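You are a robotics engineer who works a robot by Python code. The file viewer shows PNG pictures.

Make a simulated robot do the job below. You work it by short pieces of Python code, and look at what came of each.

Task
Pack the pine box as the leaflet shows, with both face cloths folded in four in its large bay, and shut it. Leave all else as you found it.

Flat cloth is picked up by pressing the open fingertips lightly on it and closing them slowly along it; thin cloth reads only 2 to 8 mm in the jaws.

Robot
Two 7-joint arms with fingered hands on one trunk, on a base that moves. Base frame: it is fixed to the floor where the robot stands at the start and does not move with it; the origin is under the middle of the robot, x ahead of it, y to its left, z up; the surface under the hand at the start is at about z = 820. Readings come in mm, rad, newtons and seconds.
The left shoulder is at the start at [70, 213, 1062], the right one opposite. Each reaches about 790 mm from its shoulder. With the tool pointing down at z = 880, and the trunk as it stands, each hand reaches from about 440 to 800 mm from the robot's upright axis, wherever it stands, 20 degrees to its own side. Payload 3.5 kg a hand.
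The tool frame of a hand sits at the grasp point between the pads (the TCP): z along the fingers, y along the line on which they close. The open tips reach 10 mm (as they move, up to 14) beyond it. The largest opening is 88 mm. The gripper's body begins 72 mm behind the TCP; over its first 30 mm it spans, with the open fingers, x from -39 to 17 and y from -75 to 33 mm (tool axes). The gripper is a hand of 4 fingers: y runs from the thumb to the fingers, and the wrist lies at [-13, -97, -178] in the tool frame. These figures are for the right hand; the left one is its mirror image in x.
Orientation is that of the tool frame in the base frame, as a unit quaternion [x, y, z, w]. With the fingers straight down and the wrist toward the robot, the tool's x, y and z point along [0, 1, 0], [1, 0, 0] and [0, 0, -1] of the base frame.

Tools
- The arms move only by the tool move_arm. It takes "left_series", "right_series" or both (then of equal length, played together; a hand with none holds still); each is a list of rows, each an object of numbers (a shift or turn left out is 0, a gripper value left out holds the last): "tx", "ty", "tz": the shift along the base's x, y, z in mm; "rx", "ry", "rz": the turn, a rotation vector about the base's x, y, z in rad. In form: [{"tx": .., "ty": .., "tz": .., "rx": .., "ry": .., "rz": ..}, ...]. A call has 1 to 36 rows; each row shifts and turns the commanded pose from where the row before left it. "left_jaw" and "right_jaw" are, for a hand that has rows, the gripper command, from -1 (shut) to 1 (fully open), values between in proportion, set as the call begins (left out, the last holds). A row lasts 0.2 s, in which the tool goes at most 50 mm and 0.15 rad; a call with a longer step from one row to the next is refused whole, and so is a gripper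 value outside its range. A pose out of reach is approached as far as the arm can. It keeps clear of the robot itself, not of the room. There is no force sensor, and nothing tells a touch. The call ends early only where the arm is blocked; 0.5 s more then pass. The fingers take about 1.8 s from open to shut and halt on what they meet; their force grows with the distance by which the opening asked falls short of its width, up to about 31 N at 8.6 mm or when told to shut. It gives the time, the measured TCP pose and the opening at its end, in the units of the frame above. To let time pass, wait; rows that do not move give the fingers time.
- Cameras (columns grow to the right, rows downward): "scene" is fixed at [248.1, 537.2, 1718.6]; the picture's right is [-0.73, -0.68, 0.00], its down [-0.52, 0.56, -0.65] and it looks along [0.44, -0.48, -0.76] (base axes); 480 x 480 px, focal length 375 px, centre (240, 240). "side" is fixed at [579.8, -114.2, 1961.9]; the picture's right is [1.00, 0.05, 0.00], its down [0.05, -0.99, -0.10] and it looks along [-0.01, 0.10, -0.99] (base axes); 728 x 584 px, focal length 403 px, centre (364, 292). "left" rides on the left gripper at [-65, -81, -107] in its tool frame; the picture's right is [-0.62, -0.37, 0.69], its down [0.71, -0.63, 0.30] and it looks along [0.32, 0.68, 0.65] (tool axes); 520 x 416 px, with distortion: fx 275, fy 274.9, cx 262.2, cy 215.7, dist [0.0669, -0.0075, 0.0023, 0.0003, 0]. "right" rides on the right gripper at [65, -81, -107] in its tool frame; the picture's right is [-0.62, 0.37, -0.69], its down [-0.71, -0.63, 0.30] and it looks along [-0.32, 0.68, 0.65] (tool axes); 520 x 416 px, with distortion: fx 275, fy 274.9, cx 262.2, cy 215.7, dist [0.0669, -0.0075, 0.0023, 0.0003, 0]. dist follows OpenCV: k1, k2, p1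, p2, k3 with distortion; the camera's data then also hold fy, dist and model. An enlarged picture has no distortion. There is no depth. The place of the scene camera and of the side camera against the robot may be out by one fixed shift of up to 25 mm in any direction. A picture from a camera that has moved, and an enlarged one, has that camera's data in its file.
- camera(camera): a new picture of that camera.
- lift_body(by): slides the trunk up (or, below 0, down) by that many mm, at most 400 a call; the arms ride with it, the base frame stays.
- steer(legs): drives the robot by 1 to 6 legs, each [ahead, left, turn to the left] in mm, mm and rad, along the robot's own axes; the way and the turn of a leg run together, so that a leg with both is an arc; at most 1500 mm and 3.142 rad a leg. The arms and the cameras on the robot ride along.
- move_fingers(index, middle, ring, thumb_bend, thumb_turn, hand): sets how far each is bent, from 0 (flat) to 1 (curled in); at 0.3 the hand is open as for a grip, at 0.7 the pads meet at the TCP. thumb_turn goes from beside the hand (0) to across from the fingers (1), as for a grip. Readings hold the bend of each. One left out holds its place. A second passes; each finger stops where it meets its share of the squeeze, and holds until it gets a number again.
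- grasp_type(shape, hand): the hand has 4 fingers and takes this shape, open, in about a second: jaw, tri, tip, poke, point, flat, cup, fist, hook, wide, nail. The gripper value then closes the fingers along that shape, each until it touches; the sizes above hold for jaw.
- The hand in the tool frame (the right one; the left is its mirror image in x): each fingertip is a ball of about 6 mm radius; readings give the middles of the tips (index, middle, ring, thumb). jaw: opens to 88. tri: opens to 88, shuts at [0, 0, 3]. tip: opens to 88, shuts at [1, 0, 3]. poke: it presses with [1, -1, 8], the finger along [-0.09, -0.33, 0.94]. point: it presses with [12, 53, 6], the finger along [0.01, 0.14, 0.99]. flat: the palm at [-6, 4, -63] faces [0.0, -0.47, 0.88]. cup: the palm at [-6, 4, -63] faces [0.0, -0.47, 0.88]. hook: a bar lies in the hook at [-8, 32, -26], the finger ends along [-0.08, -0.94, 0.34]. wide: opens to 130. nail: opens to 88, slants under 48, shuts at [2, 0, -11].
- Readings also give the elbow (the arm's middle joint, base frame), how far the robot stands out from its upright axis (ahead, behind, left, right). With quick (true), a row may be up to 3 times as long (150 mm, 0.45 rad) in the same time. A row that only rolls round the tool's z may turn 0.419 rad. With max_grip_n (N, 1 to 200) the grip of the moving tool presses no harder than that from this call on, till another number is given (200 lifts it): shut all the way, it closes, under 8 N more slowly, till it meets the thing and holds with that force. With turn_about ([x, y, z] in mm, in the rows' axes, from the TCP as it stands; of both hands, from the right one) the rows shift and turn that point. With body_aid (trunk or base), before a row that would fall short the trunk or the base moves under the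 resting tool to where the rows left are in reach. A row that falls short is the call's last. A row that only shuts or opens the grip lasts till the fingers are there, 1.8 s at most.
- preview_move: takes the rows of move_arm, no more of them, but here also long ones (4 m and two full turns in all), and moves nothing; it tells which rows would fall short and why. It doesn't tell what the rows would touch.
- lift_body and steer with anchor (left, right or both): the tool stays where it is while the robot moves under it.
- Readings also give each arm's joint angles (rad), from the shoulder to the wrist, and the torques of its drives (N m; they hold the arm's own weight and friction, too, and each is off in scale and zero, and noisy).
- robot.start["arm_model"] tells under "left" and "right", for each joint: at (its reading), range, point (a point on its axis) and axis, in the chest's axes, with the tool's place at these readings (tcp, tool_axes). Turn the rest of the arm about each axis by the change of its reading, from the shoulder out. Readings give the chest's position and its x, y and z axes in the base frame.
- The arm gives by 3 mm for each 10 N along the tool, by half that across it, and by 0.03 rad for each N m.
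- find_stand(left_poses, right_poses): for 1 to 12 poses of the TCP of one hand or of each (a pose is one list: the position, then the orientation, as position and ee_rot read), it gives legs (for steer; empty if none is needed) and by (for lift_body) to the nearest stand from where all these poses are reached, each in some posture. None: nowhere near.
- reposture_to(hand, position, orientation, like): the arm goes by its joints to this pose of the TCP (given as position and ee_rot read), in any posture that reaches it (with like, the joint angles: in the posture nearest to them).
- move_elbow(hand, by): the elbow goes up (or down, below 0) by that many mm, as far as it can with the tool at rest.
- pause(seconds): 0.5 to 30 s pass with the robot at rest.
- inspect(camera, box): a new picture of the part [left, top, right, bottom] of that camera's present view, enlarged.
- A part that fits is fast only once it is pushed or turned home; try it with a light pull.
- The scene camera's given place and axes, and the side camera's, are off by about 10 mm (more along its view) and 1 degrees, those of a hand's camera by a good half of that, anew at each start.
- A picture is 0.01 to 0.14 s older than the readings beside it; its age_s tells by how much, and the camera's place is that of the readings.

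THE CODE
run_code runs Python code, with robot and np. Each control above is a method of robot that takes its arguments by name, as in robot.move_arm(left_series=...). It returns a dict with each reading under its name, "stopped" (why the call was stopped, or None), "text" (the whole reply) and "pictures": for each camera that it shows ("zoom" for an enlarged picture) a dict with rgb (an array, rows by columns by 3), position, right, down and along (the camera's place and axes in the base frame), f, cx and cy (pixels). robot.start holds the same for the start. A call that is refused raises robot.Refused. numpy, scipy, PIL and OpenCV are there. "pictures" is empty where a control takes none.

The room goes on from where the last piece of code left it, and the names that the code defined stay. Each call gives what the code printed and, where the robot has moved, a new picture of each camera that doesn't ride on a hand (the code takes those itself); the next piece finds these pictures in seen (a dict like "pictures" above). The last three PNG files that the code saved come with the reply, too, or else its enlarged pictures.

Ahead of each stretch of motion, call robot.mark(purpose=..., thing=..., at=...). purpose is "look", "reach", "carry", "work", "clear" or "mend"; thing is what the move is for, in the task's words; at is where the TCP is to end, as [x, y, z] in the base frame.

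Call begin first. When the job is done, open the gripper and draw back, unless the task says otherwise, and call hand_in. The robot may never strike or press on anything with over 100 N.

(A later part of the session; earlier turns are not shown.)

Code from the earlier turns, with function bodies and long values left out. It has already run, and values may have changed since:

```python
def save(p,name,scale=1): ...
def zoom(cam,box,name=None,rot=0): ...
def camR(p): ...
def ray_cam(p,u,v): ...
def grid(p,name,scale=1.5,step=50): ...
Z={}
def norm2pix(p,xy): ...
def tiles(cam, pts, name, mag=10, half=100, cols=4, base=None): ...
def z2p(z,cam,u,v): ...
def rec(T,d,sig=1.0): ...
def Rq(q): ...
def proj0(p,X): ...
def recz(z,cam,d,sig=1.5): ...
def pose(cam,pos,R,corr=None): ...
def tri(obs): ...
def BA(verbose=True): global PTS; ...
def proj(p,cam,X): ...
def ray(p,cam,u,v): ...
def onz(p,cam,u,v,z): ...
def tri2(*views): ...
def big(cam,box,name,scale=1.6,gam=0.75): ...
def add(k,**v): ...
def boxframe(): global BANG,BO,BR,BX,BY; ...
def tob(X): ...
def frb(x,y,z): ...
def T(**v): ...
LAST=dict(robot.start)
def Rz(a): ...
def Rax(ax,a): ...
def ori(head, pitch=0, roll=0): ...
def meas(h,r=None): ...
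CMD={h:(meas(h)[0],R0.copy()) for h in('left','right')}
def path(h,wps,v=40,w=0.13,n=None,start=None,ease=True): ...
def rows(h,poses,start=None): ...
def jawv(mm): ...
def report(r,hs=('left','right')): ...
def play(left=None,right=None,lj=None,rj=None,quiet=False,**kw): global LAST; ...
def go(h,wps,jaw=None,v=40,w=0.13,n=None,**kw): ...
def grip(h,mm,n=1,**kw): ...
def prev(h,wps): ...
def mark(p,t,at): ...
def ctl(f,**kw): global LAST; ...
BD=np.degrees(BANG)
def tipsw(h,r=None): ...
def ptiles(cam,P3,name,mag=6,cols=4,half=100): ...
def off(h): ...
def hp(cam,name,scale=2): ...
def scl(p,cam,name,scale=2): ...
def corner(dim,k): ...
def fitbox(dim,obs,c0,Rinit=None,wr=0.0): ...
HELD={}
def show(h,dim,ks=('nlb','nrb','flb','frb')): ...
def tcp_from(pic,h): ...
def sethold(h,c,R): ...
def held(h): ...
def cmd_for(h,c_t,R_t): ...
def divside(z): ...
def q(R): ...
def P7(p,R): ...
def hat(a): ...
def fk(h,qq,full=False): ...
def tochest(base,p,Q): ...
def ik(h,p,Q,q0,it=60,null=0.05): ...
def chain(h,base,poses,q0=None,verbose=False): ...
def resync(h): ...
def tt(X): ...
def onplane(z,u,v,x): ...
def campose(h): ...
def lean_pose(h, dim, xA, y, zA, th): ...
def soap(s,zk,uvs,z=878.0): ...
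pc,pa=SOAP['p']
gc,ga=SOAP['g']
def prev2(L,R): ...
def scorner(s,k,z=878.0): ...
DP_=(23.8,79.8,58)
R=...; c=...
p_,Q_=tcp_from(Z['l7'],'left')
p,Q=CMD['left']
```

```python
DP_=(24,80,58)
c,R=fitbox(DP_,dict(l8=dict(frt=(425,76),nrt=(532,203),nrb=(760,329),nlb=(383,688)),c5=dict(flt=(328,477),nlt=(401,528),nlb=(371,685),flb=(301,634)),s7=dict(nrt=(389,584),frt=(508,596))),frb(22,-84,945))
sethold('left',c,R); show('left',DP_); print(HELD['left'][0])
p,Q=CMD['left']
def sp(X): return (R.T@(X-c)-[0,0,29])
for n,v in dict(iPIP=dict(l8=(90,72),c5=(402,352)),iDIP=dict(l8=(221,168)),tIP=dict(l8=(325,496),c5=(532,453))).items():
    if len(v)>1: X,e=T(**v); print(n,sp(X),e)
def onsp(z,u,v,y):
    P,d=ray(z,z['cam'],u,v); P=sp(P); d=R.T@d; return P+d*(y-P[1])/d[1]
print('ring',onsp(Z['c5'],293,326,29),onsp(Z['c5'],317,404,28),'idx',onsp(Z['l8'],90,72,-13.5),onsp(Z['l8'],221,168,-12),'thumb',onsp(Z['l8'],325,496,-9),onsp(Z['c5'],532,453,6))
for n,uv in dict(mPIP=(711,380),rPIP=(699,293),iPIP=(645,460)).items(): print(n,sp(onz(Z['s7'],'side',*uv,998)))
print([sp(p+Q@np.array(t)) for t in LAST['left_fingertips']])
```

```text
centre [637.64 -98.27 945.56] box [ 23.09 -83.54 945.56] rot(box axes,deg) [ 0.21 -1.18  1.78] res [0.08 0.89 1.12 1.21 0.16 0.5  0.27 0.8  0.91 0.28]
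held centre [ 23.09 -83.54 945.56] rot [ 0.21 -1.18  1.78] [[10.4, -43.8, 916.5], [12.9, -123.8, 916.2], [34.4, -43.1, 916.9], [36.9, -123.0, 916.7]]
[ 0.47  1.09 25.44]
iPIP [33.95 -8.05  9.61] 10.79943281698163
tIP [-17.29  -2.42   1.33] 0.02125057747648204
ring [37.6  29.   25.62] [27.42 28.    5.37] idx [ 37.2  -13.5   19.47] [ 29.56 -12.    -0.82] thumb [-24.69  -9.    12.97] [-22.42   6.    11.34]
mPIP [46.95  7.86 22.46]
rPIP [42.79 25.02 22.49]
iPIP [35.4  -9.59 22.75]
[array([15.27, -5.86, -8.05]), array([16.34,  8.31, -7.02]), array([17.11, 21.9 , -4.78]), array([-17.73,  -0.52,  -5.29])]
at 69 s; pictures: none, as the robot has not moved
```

```python
a=path('left',[lean_pose('left',DP_,11.8,-83.7,898,2),lean_pose('left',DP_,12.0,-84,865,5),lean_pose('left',DP_,12.0,-84,849,5)],v=20,w=0.07)
b=[lean_pose('left',DP_,x,-84,z,5) for x,z in((12.1,841.5),(12.3,835),(12.4,830))]
play(left=a+b)
Z['l8']=big('left',[215,145,455,345],'a.png',1.8)
Z['s7']=big('side',[350,290,430,354],'c.png',1.3)
print(LAST['left_joint torques'])
```

```text
left t 70.7 pos [633.6 -99.2 891.9] err [ 0.07 -0.46  6.65] roterr [ 0.03 -0.32  0.03] open 18.7 stopped None
   tips [[-3.9, 16.6, 4.3], [8.6, 18.4, 3.3], [22.8, 17.0, 0.8], [0.1, -16.9, 3.6]] bend [0.6, 0.59, 0.61, 0.61, 1.0] q [2.311, -0.29, 1.042, 1.682, 1.014, 0.045, 0.361]
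[8.15, 4.34, 3.32, -1.91, -0.38, -0.38, -0.02]
at 71 s; pictures: scene, side, a.png, c.png
```

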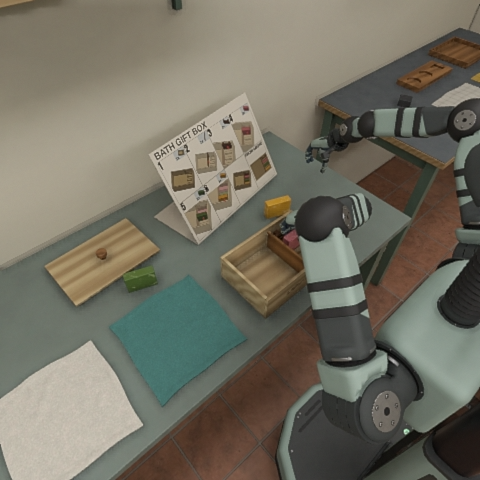

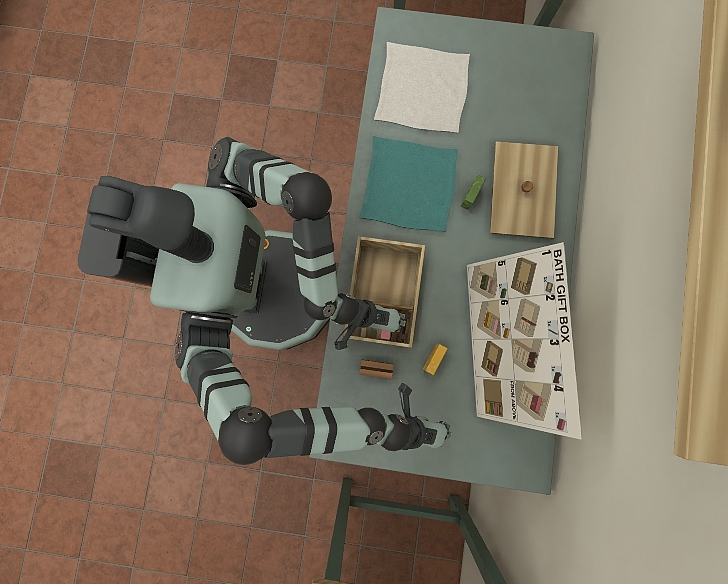

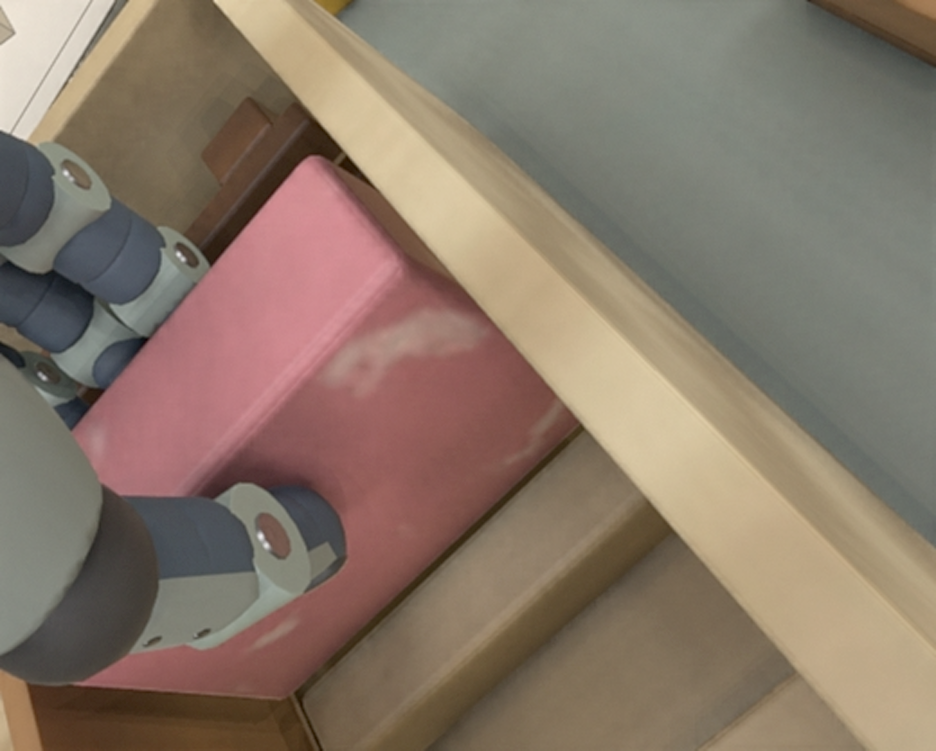

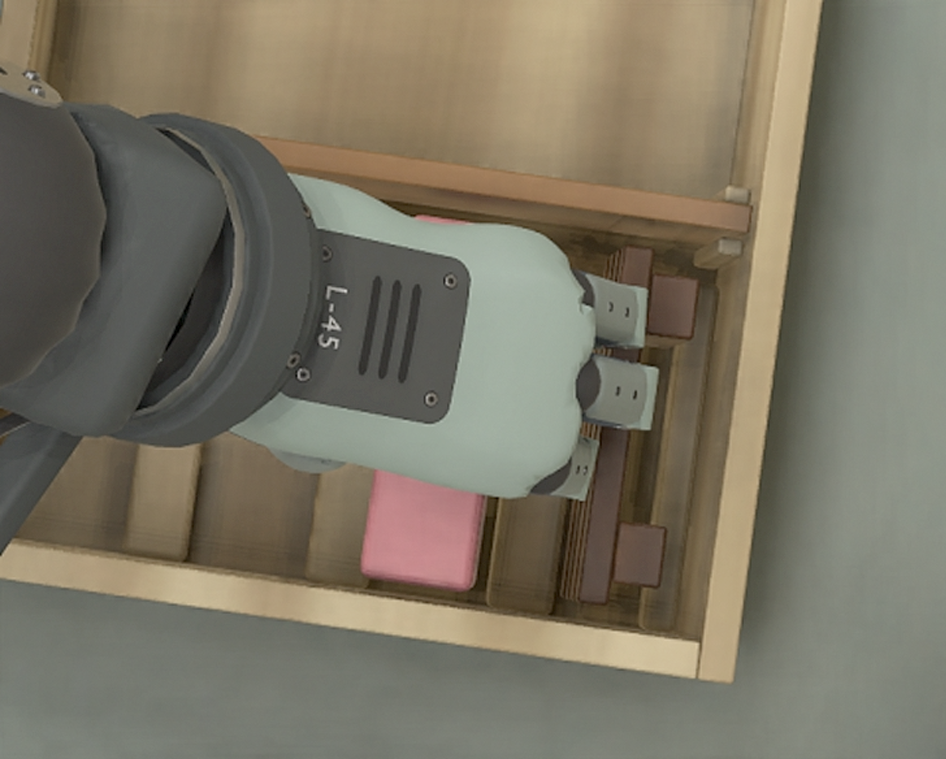

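```python
Z['c5']=big('scene',[255,195,335,275],'b.png',1.8)
Z['l9']=big('left',[270,235,400,345],'a.png',2)
for n,uv in dict(rib2_far=(368,585),rib2_near=(307,577),rib1_near=(489,603),rib1_far=(553,611)).items(): print(n,tob(onz(Z['s7'],'side',*uv,843)))
for n,uv in dict(nrt=(361,577),frt=(473,592),nlt=(415,214)).items(): print(n,tob(onz(Z['s7'],'side',*uv,901)))
print(tob(T(s7=(361,577),l8=(404,264))[0]),tob(T(s7=(473,592),l8=(316,151))[0]))
```

```text
rib2_far [  10.53 -127.33  843.  ]
rib2_near [  -3.8  -127.53  843.  ]
rib1_near [  38.99 -127.42  843.  ]
rib1_far [  53.98 -127.12  843.  ]
nrt [   7.07 -124.91  901.  ]
frt [  32.01 -124.63  901.  ]
nlt [  7.83 -43.65 901.  ]
[   6.87 -124.33  902.53] [  31.9  -124.35  902.04]
at 71 s; pictures: b.png, a.png
```

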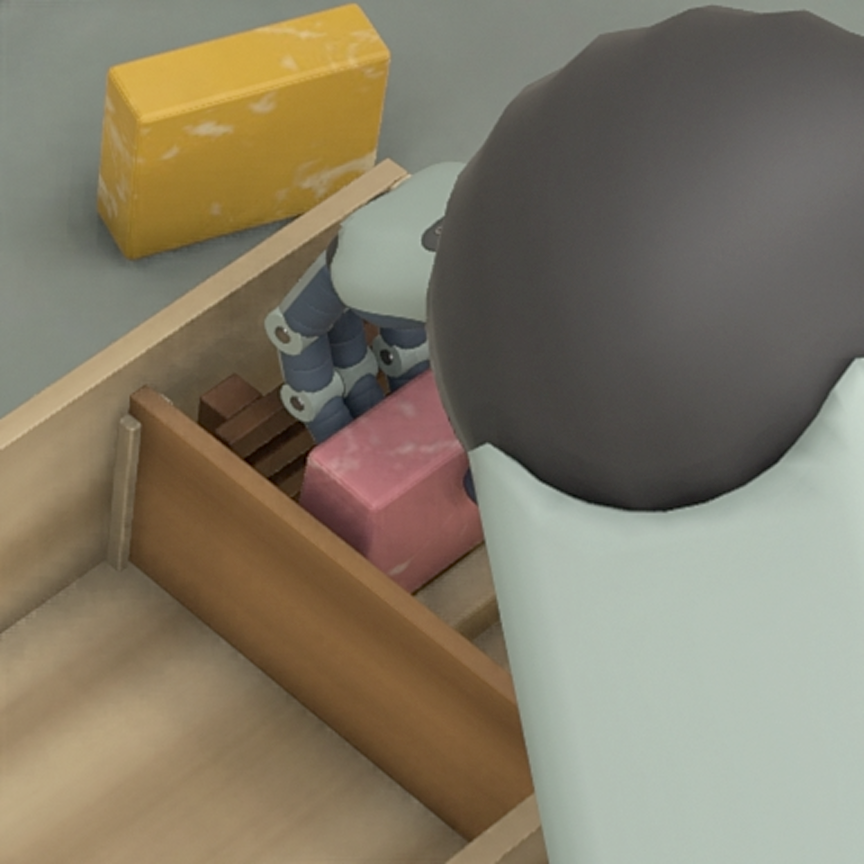

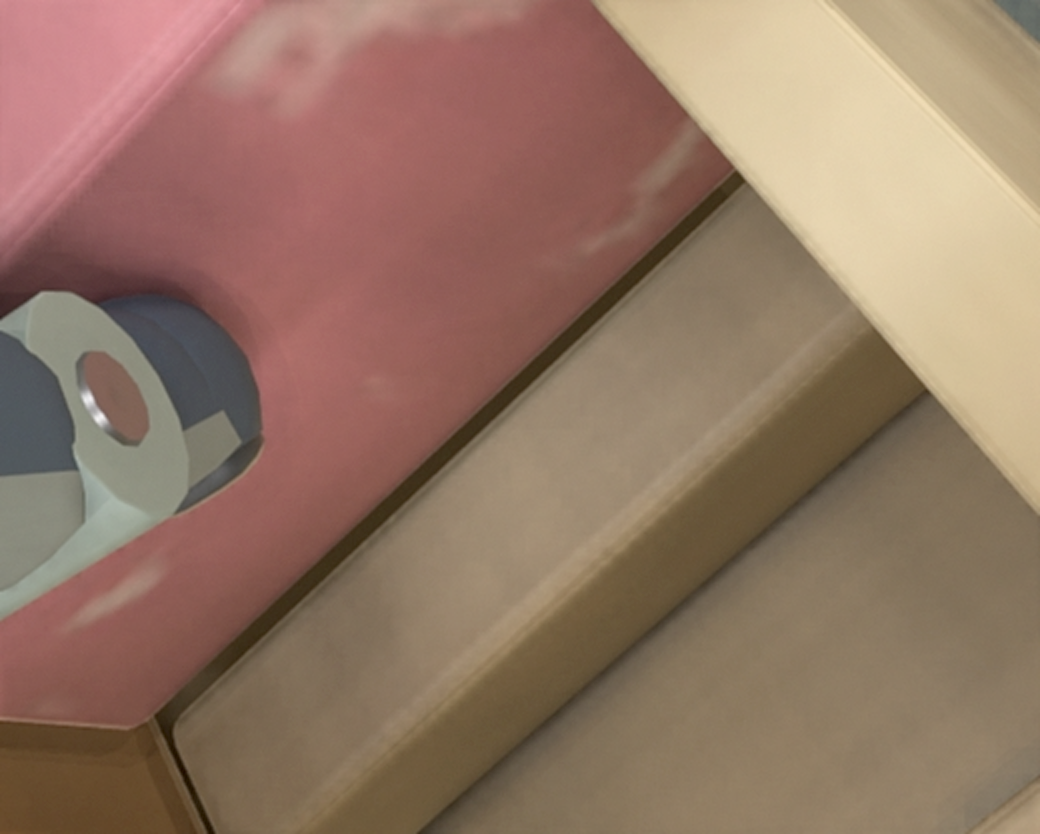

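```python
p,Q=CMD['left']
mark('mend','pink soap',p+BX*2.4-[0,0,3])
play(left=[(p+[0,0,7],Q),(p+BX*2.4+[0,0,7.5],Q),(p+BX*2.4+[0,0,4],Q),(p+BX*2.5+[0,0,0],Q),(p+BX*2.6+[0,0,-3.5],Q)])
Z['l8']=big('left',[215,145,455,345],'a.png',1.8)
Z['s7']=big('side',[350,290,430,354],'c.png',1.3)
print(LAST['left_joint torques'])
```

```text
left t 72.1 pos [ 635.1 -100.3  887.7] err [-1.02 -1.34  5.95] roterr [-0.05 -0.24 -0.14] open 18.7 stopped None
   tips [[-6.0, 17.8, 3.9], [8.6, 18.4, 3.3], [22.8, 17.0, 0.8], [-0.6, -17.8, 3.6]] bend [0.6, 0.59, 0.61, 0.61, 1.0] q [2.306, -0.288, 1.033, 1.684, 1.005, 0.054, 0.361]
[8.42, 3.79, 2.83, -1.98, 0.1, -0.58, -0.03]
at 72 s; pictures: scene, side, a.png, c.png
```

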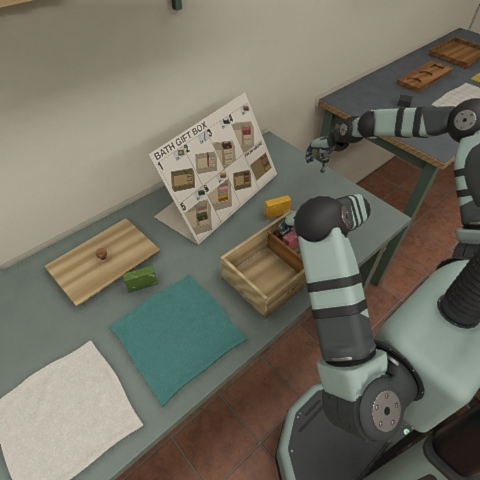

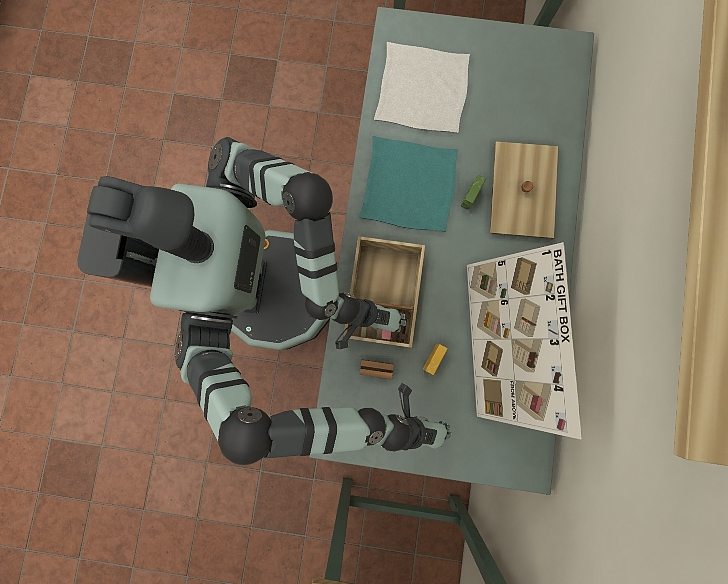

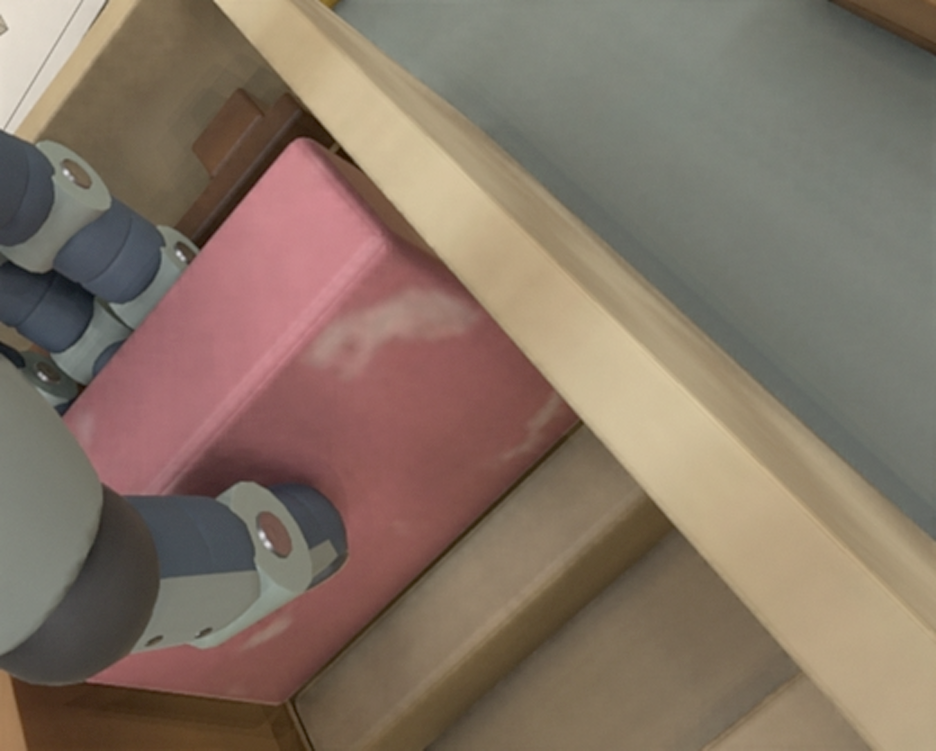

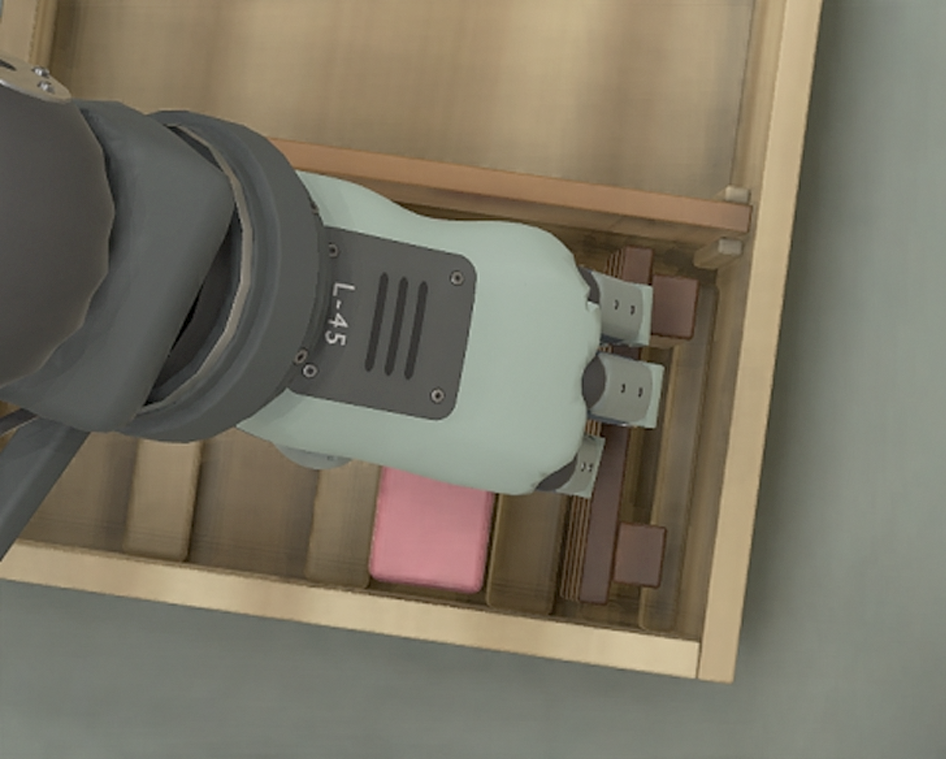

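```python
Z['c5']=big('scene',[262,215,322,275],'b.png',1.8)
Z['l9']=big('left',[230,295,330,375],'a.png',2)
print(tob(T(s7=(369,581),l8=(386,238))[0]),tob(T(s7=(482,595),l8=(301,135))[0]))
for n,uv in dict(rib2_far_left=(293,703),rib2_far_r=(583,427),rib2_near_r=(645,497),rib2_near_l=(365,748)).items(): print(n,tob(onz(Z['l8'],'left',*uv,843)))
for zz in(841,844,847): print(zz,tob(onz(Z['l8'],'left',283,703,zz)),tob(onz(Z['l8'],'left',577,420,zz)))
```

```text
[   8.7  -124.87  903.41] [  33.9  -124.37  901.66]
rib2_far_left [ 10.44 -46.69 843.  ]
rib2_far_r [  10.71 -114.5   843.  ]
rib2_near_r [  -3.39 -114.69  843.  ]
rib2_near_l [ -3.46 -55.64 843.  ]
841 [ 12.86 -43.43 841.  ] [  13.38 -114.09  841.  ]
844 [ 11.12 -45.51 844.  ] [  11.62 -114.72  844.  ]
847 [  9.38 -47.6  847.  ] [   9.87 -115.34  847.  ]
at 72 s; pictures: b.png, a.png
```

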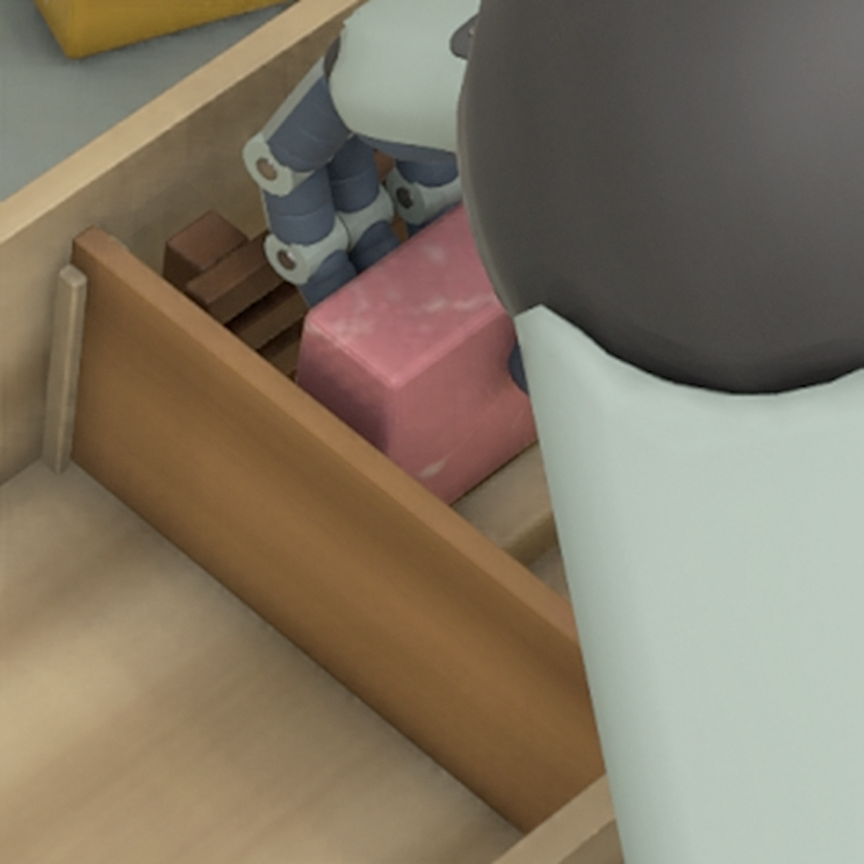

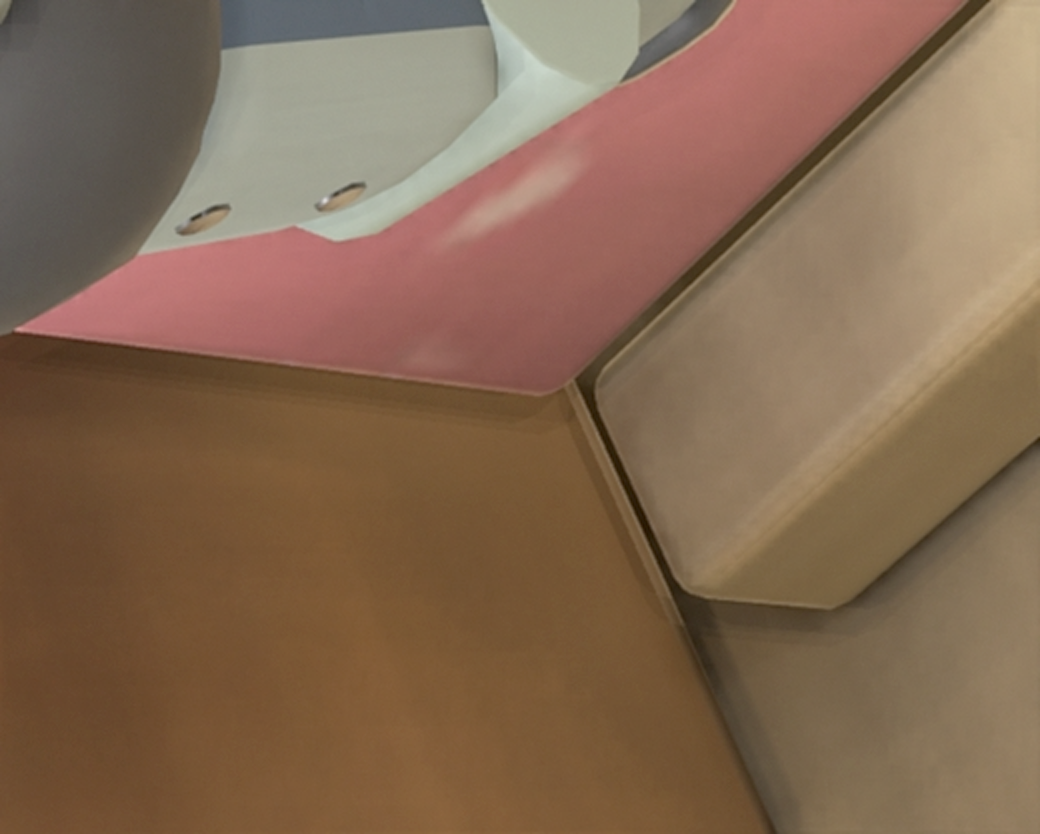

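```python
p,Q=CMD['left']
play(left=[(p+[0,0,10],Q),(p+BX*1.2+[0,0,10.5],Q)])
Z['l8']=big('left',[215,145,455,345],'a.png',1.8)
Z['s7']=big('side',[350,290,430,354],'c.png',1.3)
```

```text
left t 72.8 pos [635.2 -96.9 894.4] err [-2.12  2.16  2.15] roterr [-0.03  0.09 -0.14] open 18.9 stopped None
   tips [[-6.0, 17.8, 3.9], [8.6, 18.4, 3.3], [22.8, 17.0, 0.8], [-0.6, -17.8, 3.6]] bend [0.6, 0.59, 0.61, 0.61, 1.0] q [2.32, -0.279, 1.04, 1.686, 1.009, 0.033, 0.353]
at 73 s; pictures: scene, side, a.png, c.png
```

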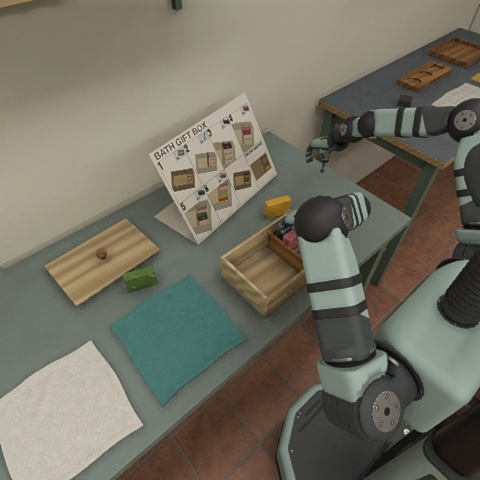

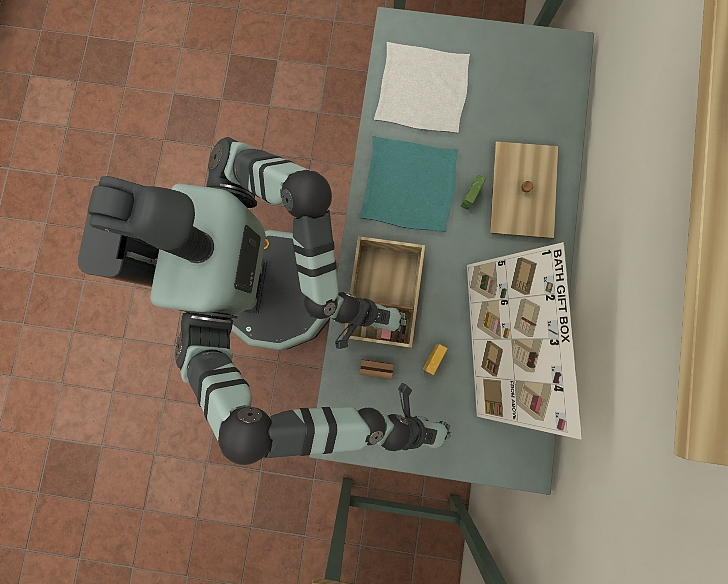

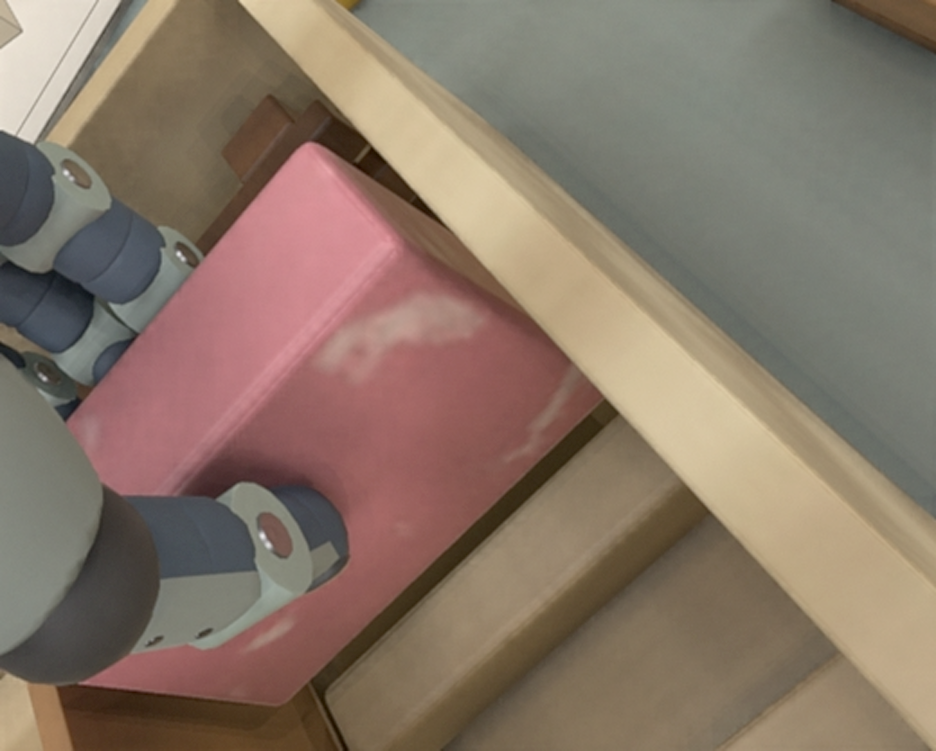

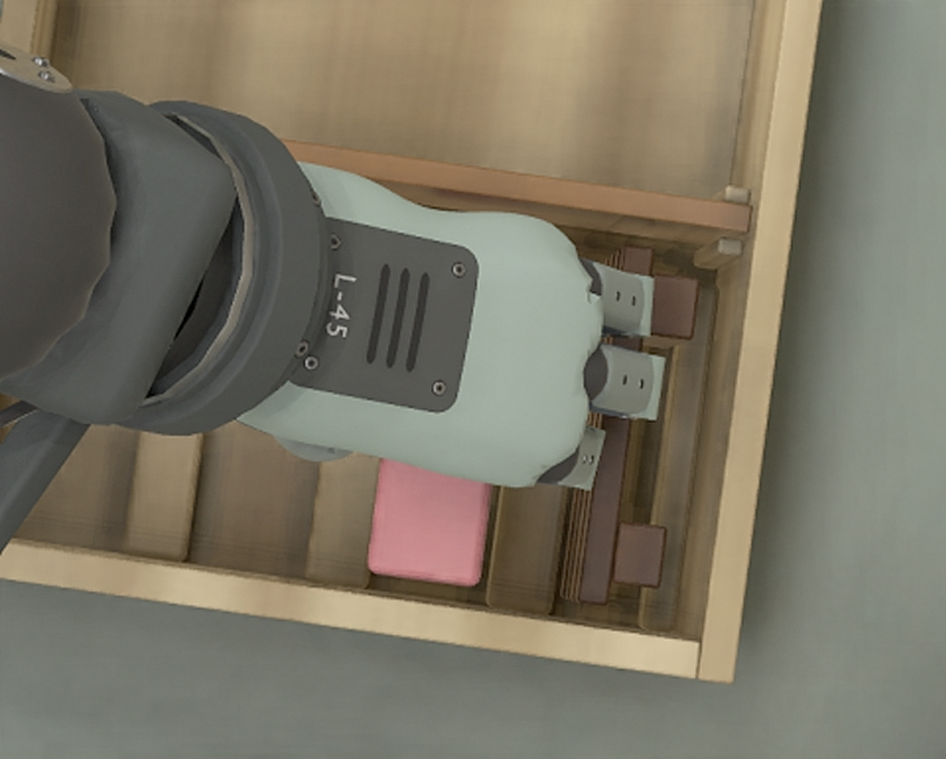

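```python
a_,b_=tob(T(s7=(367,572),l8=(394,242))[0]),tob(T(s7=(480,587),l8=(312,139))[0]); print(a_,b_)
for n,uv in dict(rib2_far_left=(322,697),rib2_far_r=(618,416)).items(): print(n,tob(onz(Z['l8'],'left',*uv,843)))
for zz in(845,847,849): print(zz,tob(onz(Z['l8'],'left',285,707,zz)),tob(onz(Z['l8'],'left',604,398,zz)))
```

```text
[   7.99 -123.37  907.7 ] [  33.14 -123.15  905.37]
rib2_far_left [  9.82 -47.36 843.  ]
rib2_far_r [  10.13 -117.21  843.  ]
845 [ 12.09 -40.86 845.  ] [  12.72 -117.83  845.  ]
847 [ 10.95 -42.25 847.  ] [  11.58 -118.18  847.  ]
849 [  9.82 -43.64 849.  ] [  10.44 -118.52  849.  ]
at 73 s; pictures: none, as the robot has not moved
```

```python
p,Q=CMD['left']
play(left=[(p+BX*2.0+[0,0,-1],Q),(p+BX*2.0+[0,0,-2.5],Q)])
Z['l8']=big('left',[215,145,455,345],'a.png',1.8)
Z['s7']=big('side',[350,290,430,354],'c.png',1.3)
```

```text
left t 73.4 pos [638.1 -98.  890.2] err [-1.21  1.22  0.45] roterr [-0.03  0.09 -0.14] open 18.9 stopped None
   tips [[-6.0, 17.8, 3.9], [8.6, 18.4, 3.3], [22.8, 17.0, 0.8], [-0.6, -17.8, 3.6]] bend [0.6, 0.59, 0.61, 0.61, 1.0] q [2.311, -0.283, 1.031, 1.676, 1.002, 0.038, 0.347]
at 73 s; pictures: scene, side, a.png, c.png
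```

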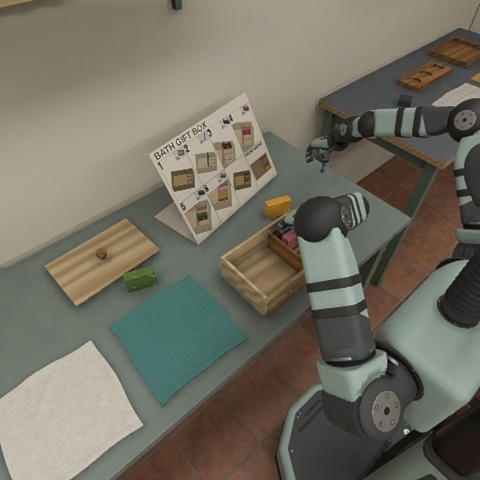

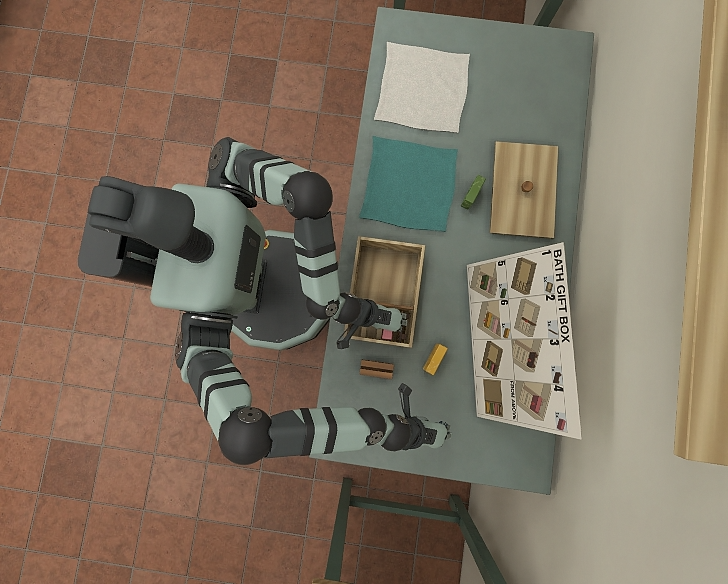

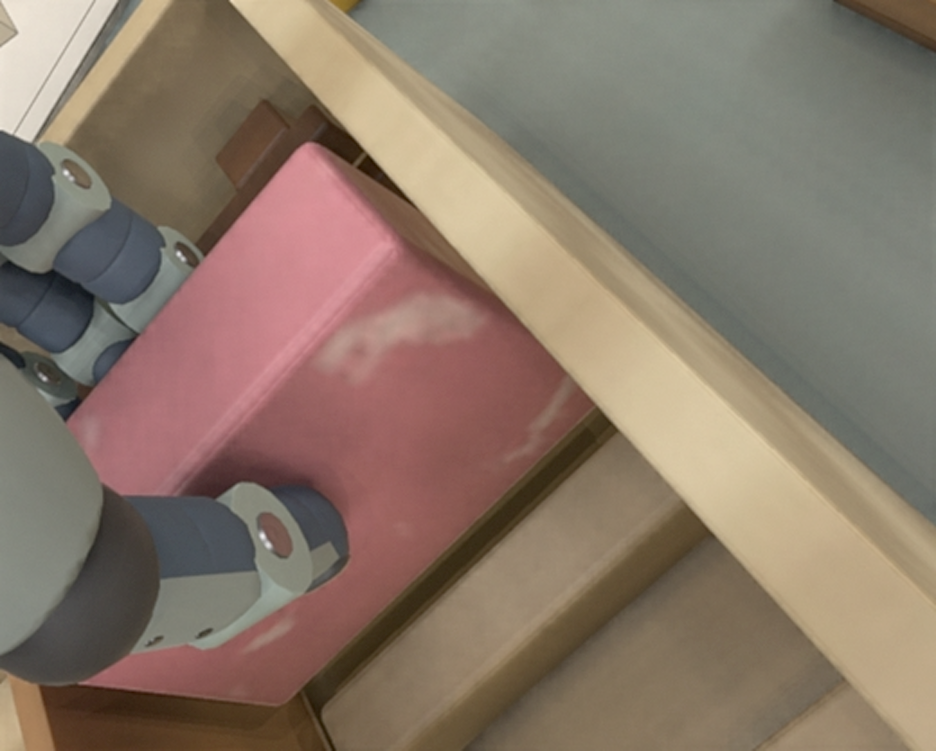

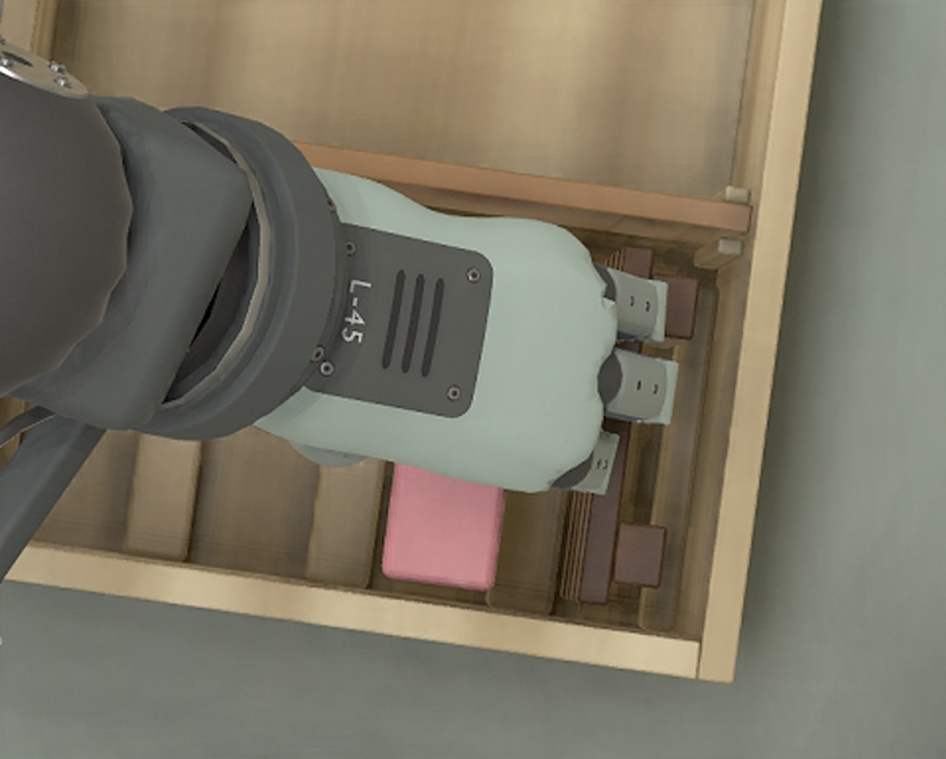

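```python
print(tob(T(s7=(382,577),l8=(394,242))[0]),tob(T(s7=(494,591),l8=(312,139))[0]))
for n,uv in dict(rib2_far_left=(317,711),rib2_far_r=(620,432)).items(): print(n,tob(onz(Z['l8'],'left',*uv,843)))
print(tob(onz(Z['l8'],'left',285,707,844.5)),tob(onz(Z['l8'],'left',596,404,844.5)))
p,Q=CMD['left']
play(left=[(p-BX*1.2,Q),(p-BX*1.2+[0,0,-1.5],Q),(p-BX*1.2+[0,0,-4.5],Q)])
Z['l8']=big('left',[215,145,455,345],'a.png',1.8)
Z['s7']=big('side',[350,290,430,354],'c.png',1.3)
print(LAST['left_joint torques'])
```

```text
[  11.6  -124.52  906.01] [  36.52 -124.22  903.82]
rib2_far_left [ 11.73 -48.3  843.  ]
rib2_far_r [  11.21 -117.83  843.  ]
[ 15.45 -43.68 844.5 ] [  16.3  -118.24  844.5 ]
left t 74.5 pos [637.1 -99.8 886.2] err [-1.01 -0.68  0.95] roterr [-0.04 -0.07 -0.14] open 19.3 stopped None
   tips [[-6.0, 17.8, 3.9], [9.3, 17.5, 3.3], [22.8, 17.0, 0.8], [-0.6, -17.8, 3.6]] bend [0.6, 0.59, 0.61, 0.61, 1.0] q [2.302, -0.291, 1.026, 1.674, 1.0, 0.047, 0.353]
[11.93, 6.18, 3.62, -3.61, 0.29, 0.8, 0.05]
at 74 s; pictures: scene, side, a.png, c.png
```

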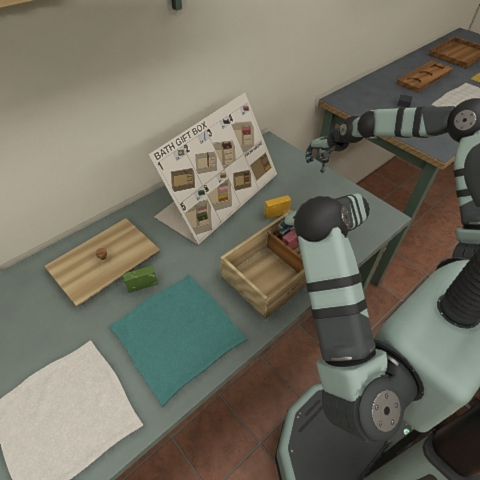

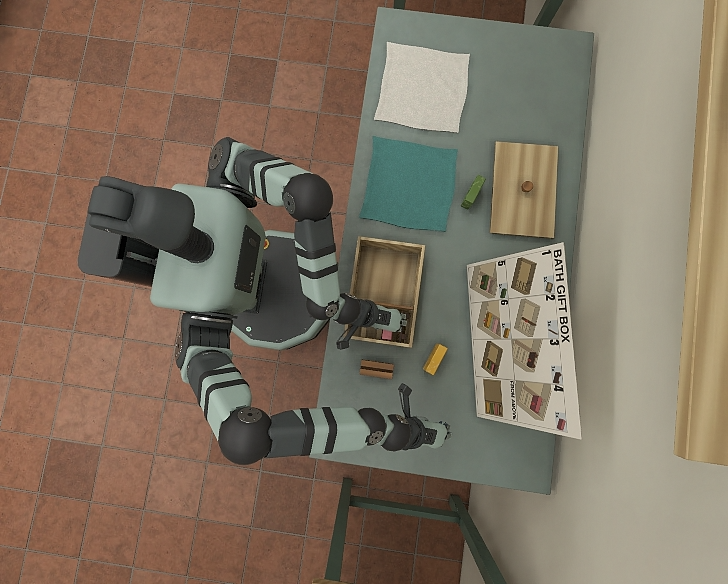

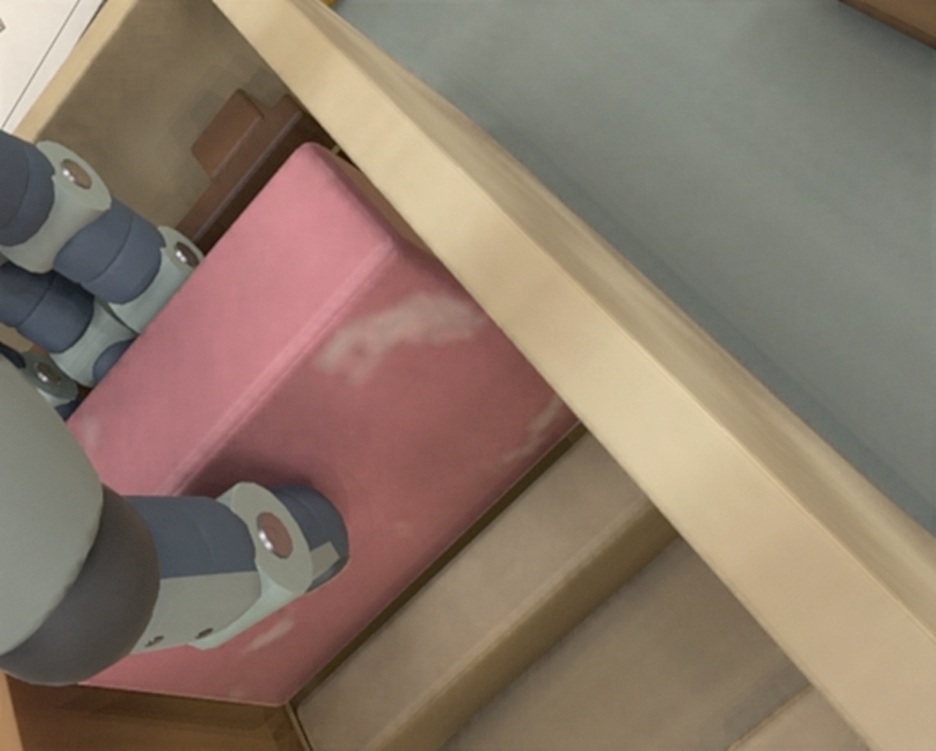

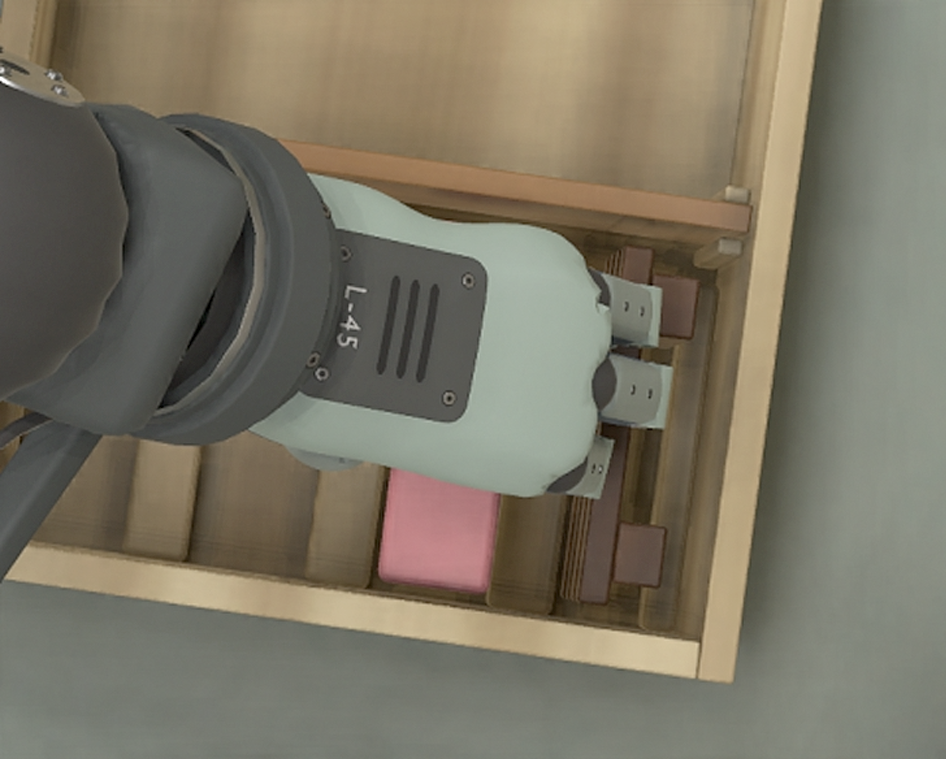

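```python
p,Q=CMD['left']
mark('clear','pink soap',p+[0,0,50])
r=ctl('move_fingers',hand='left',index=0.59,middle=0.595,ring=0.595,thumb_bend=0.54)
go('left',[(p+[0,0,8],Q),(p+[-2,3,52],Q)],v=18)
Z['l8']=big('left',[215,145,455,345],'a.png',1.5)
Z['c5']=big('scene',[255,195,335,275],'b.png',1.5)
```

```text
left t 76.9 pos [633.7 -95.6 936.2] err [-2.41  0.52 -1.05] roterr [-0.03  0.09 -0.14] open 28.0 stopped None
   tips [[-5.5, 18.0, 4.4], [9.2, 18.4, 3.1], [23.3, 19.0, 0.2], [0.9, -25.3, 2.7]] bend [0.59, 0.59, 0.59, 0.55, 1.0] q [2.409, -0.236, 1.087, 1.677, 1.026, -0.061, 0.305]
at 77 s; pictures: scene, side, a.png, b.png
```

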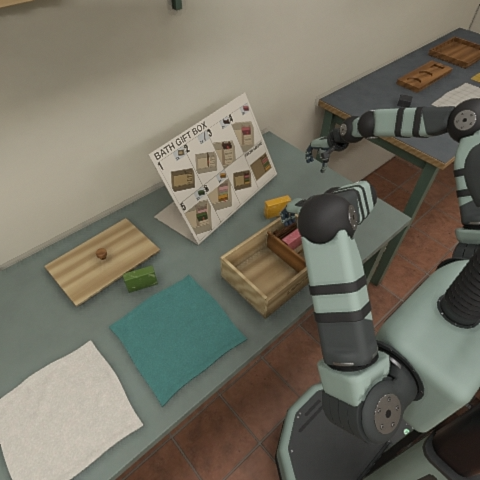

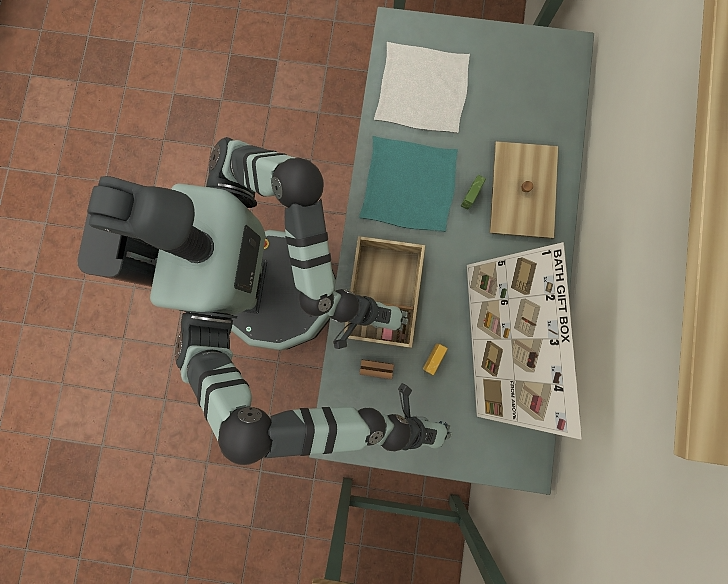

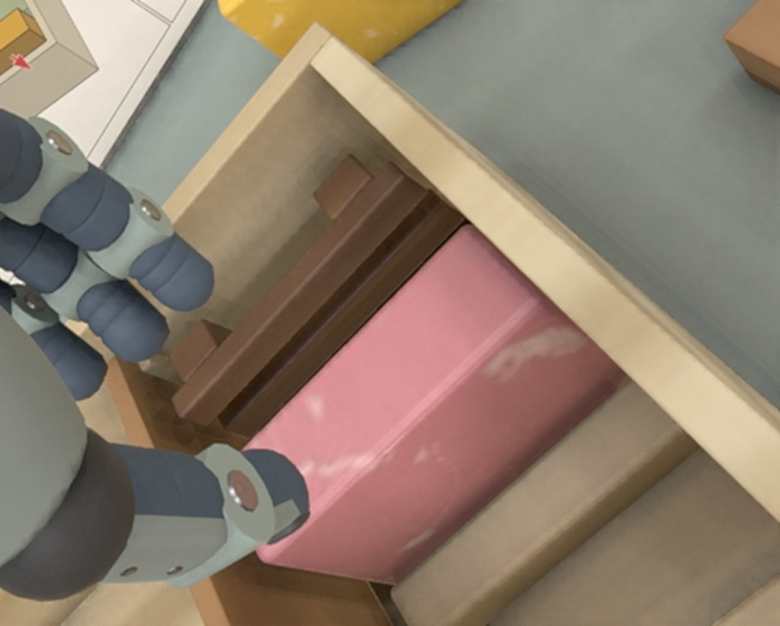

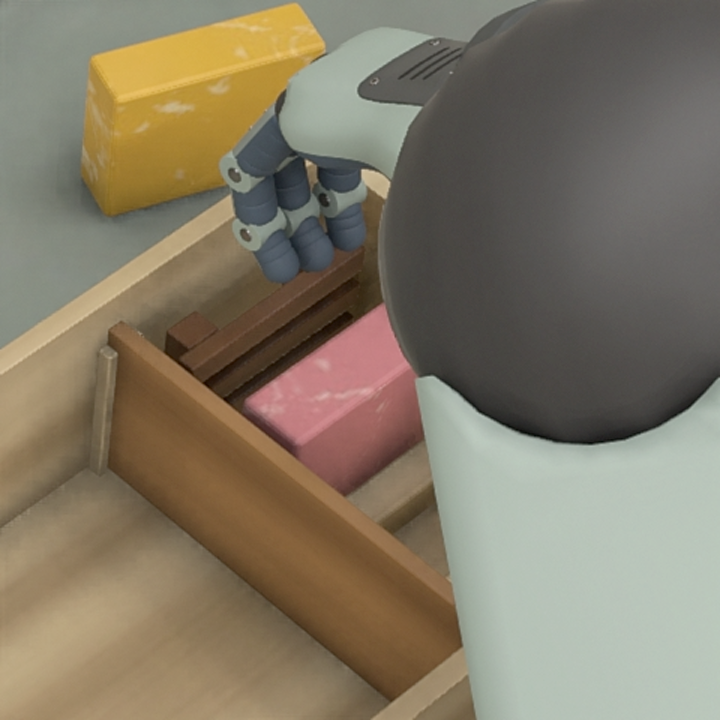

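```python
Qg_=ori(ga); pg_=gc.copy(); pg_[2]=874.0
mark('reach','green soap',pg_)
p,Q=CMD['left']
go('left',[(frb(60,60,945),ori(BD-5)),(pg_+[-20,-25,55],Qg_),(pg_+[0,0,26],Qg_)],v=40,jaw=44)
Z['s7']=big('side',[345,290,425,354],'a.png',1.6)
P3=dict(g_frt=scorner('g','frt'),g_nrt=scorner('g','nrt'),g_nrb=scorner('g','nrb'),lid_nr=PTS['lid_nr'])
T10=ptiles('left',P3,'b.png')
```

```text
left t 80.5 pos [858.3 286.7 900.1] err [ 0.47 -0.46  0.1 ] roterr [-0.03  0.25  0.23] open 41.5 stopped None
   tips [[-5.6, 28.4, 4.3], [8.9, 27.5, 2.5], [23.0, 29.5, -0.1], [0.2, -27.7, 3.1]] bend [0.5, 0.5, 0.5, 0.51, 1.0] q [2.107, 0.56, 0.572, 1.094, 0.405, -0.485, -1.025]
at 81 s; pictures: scene, side, a.png, b.png
```

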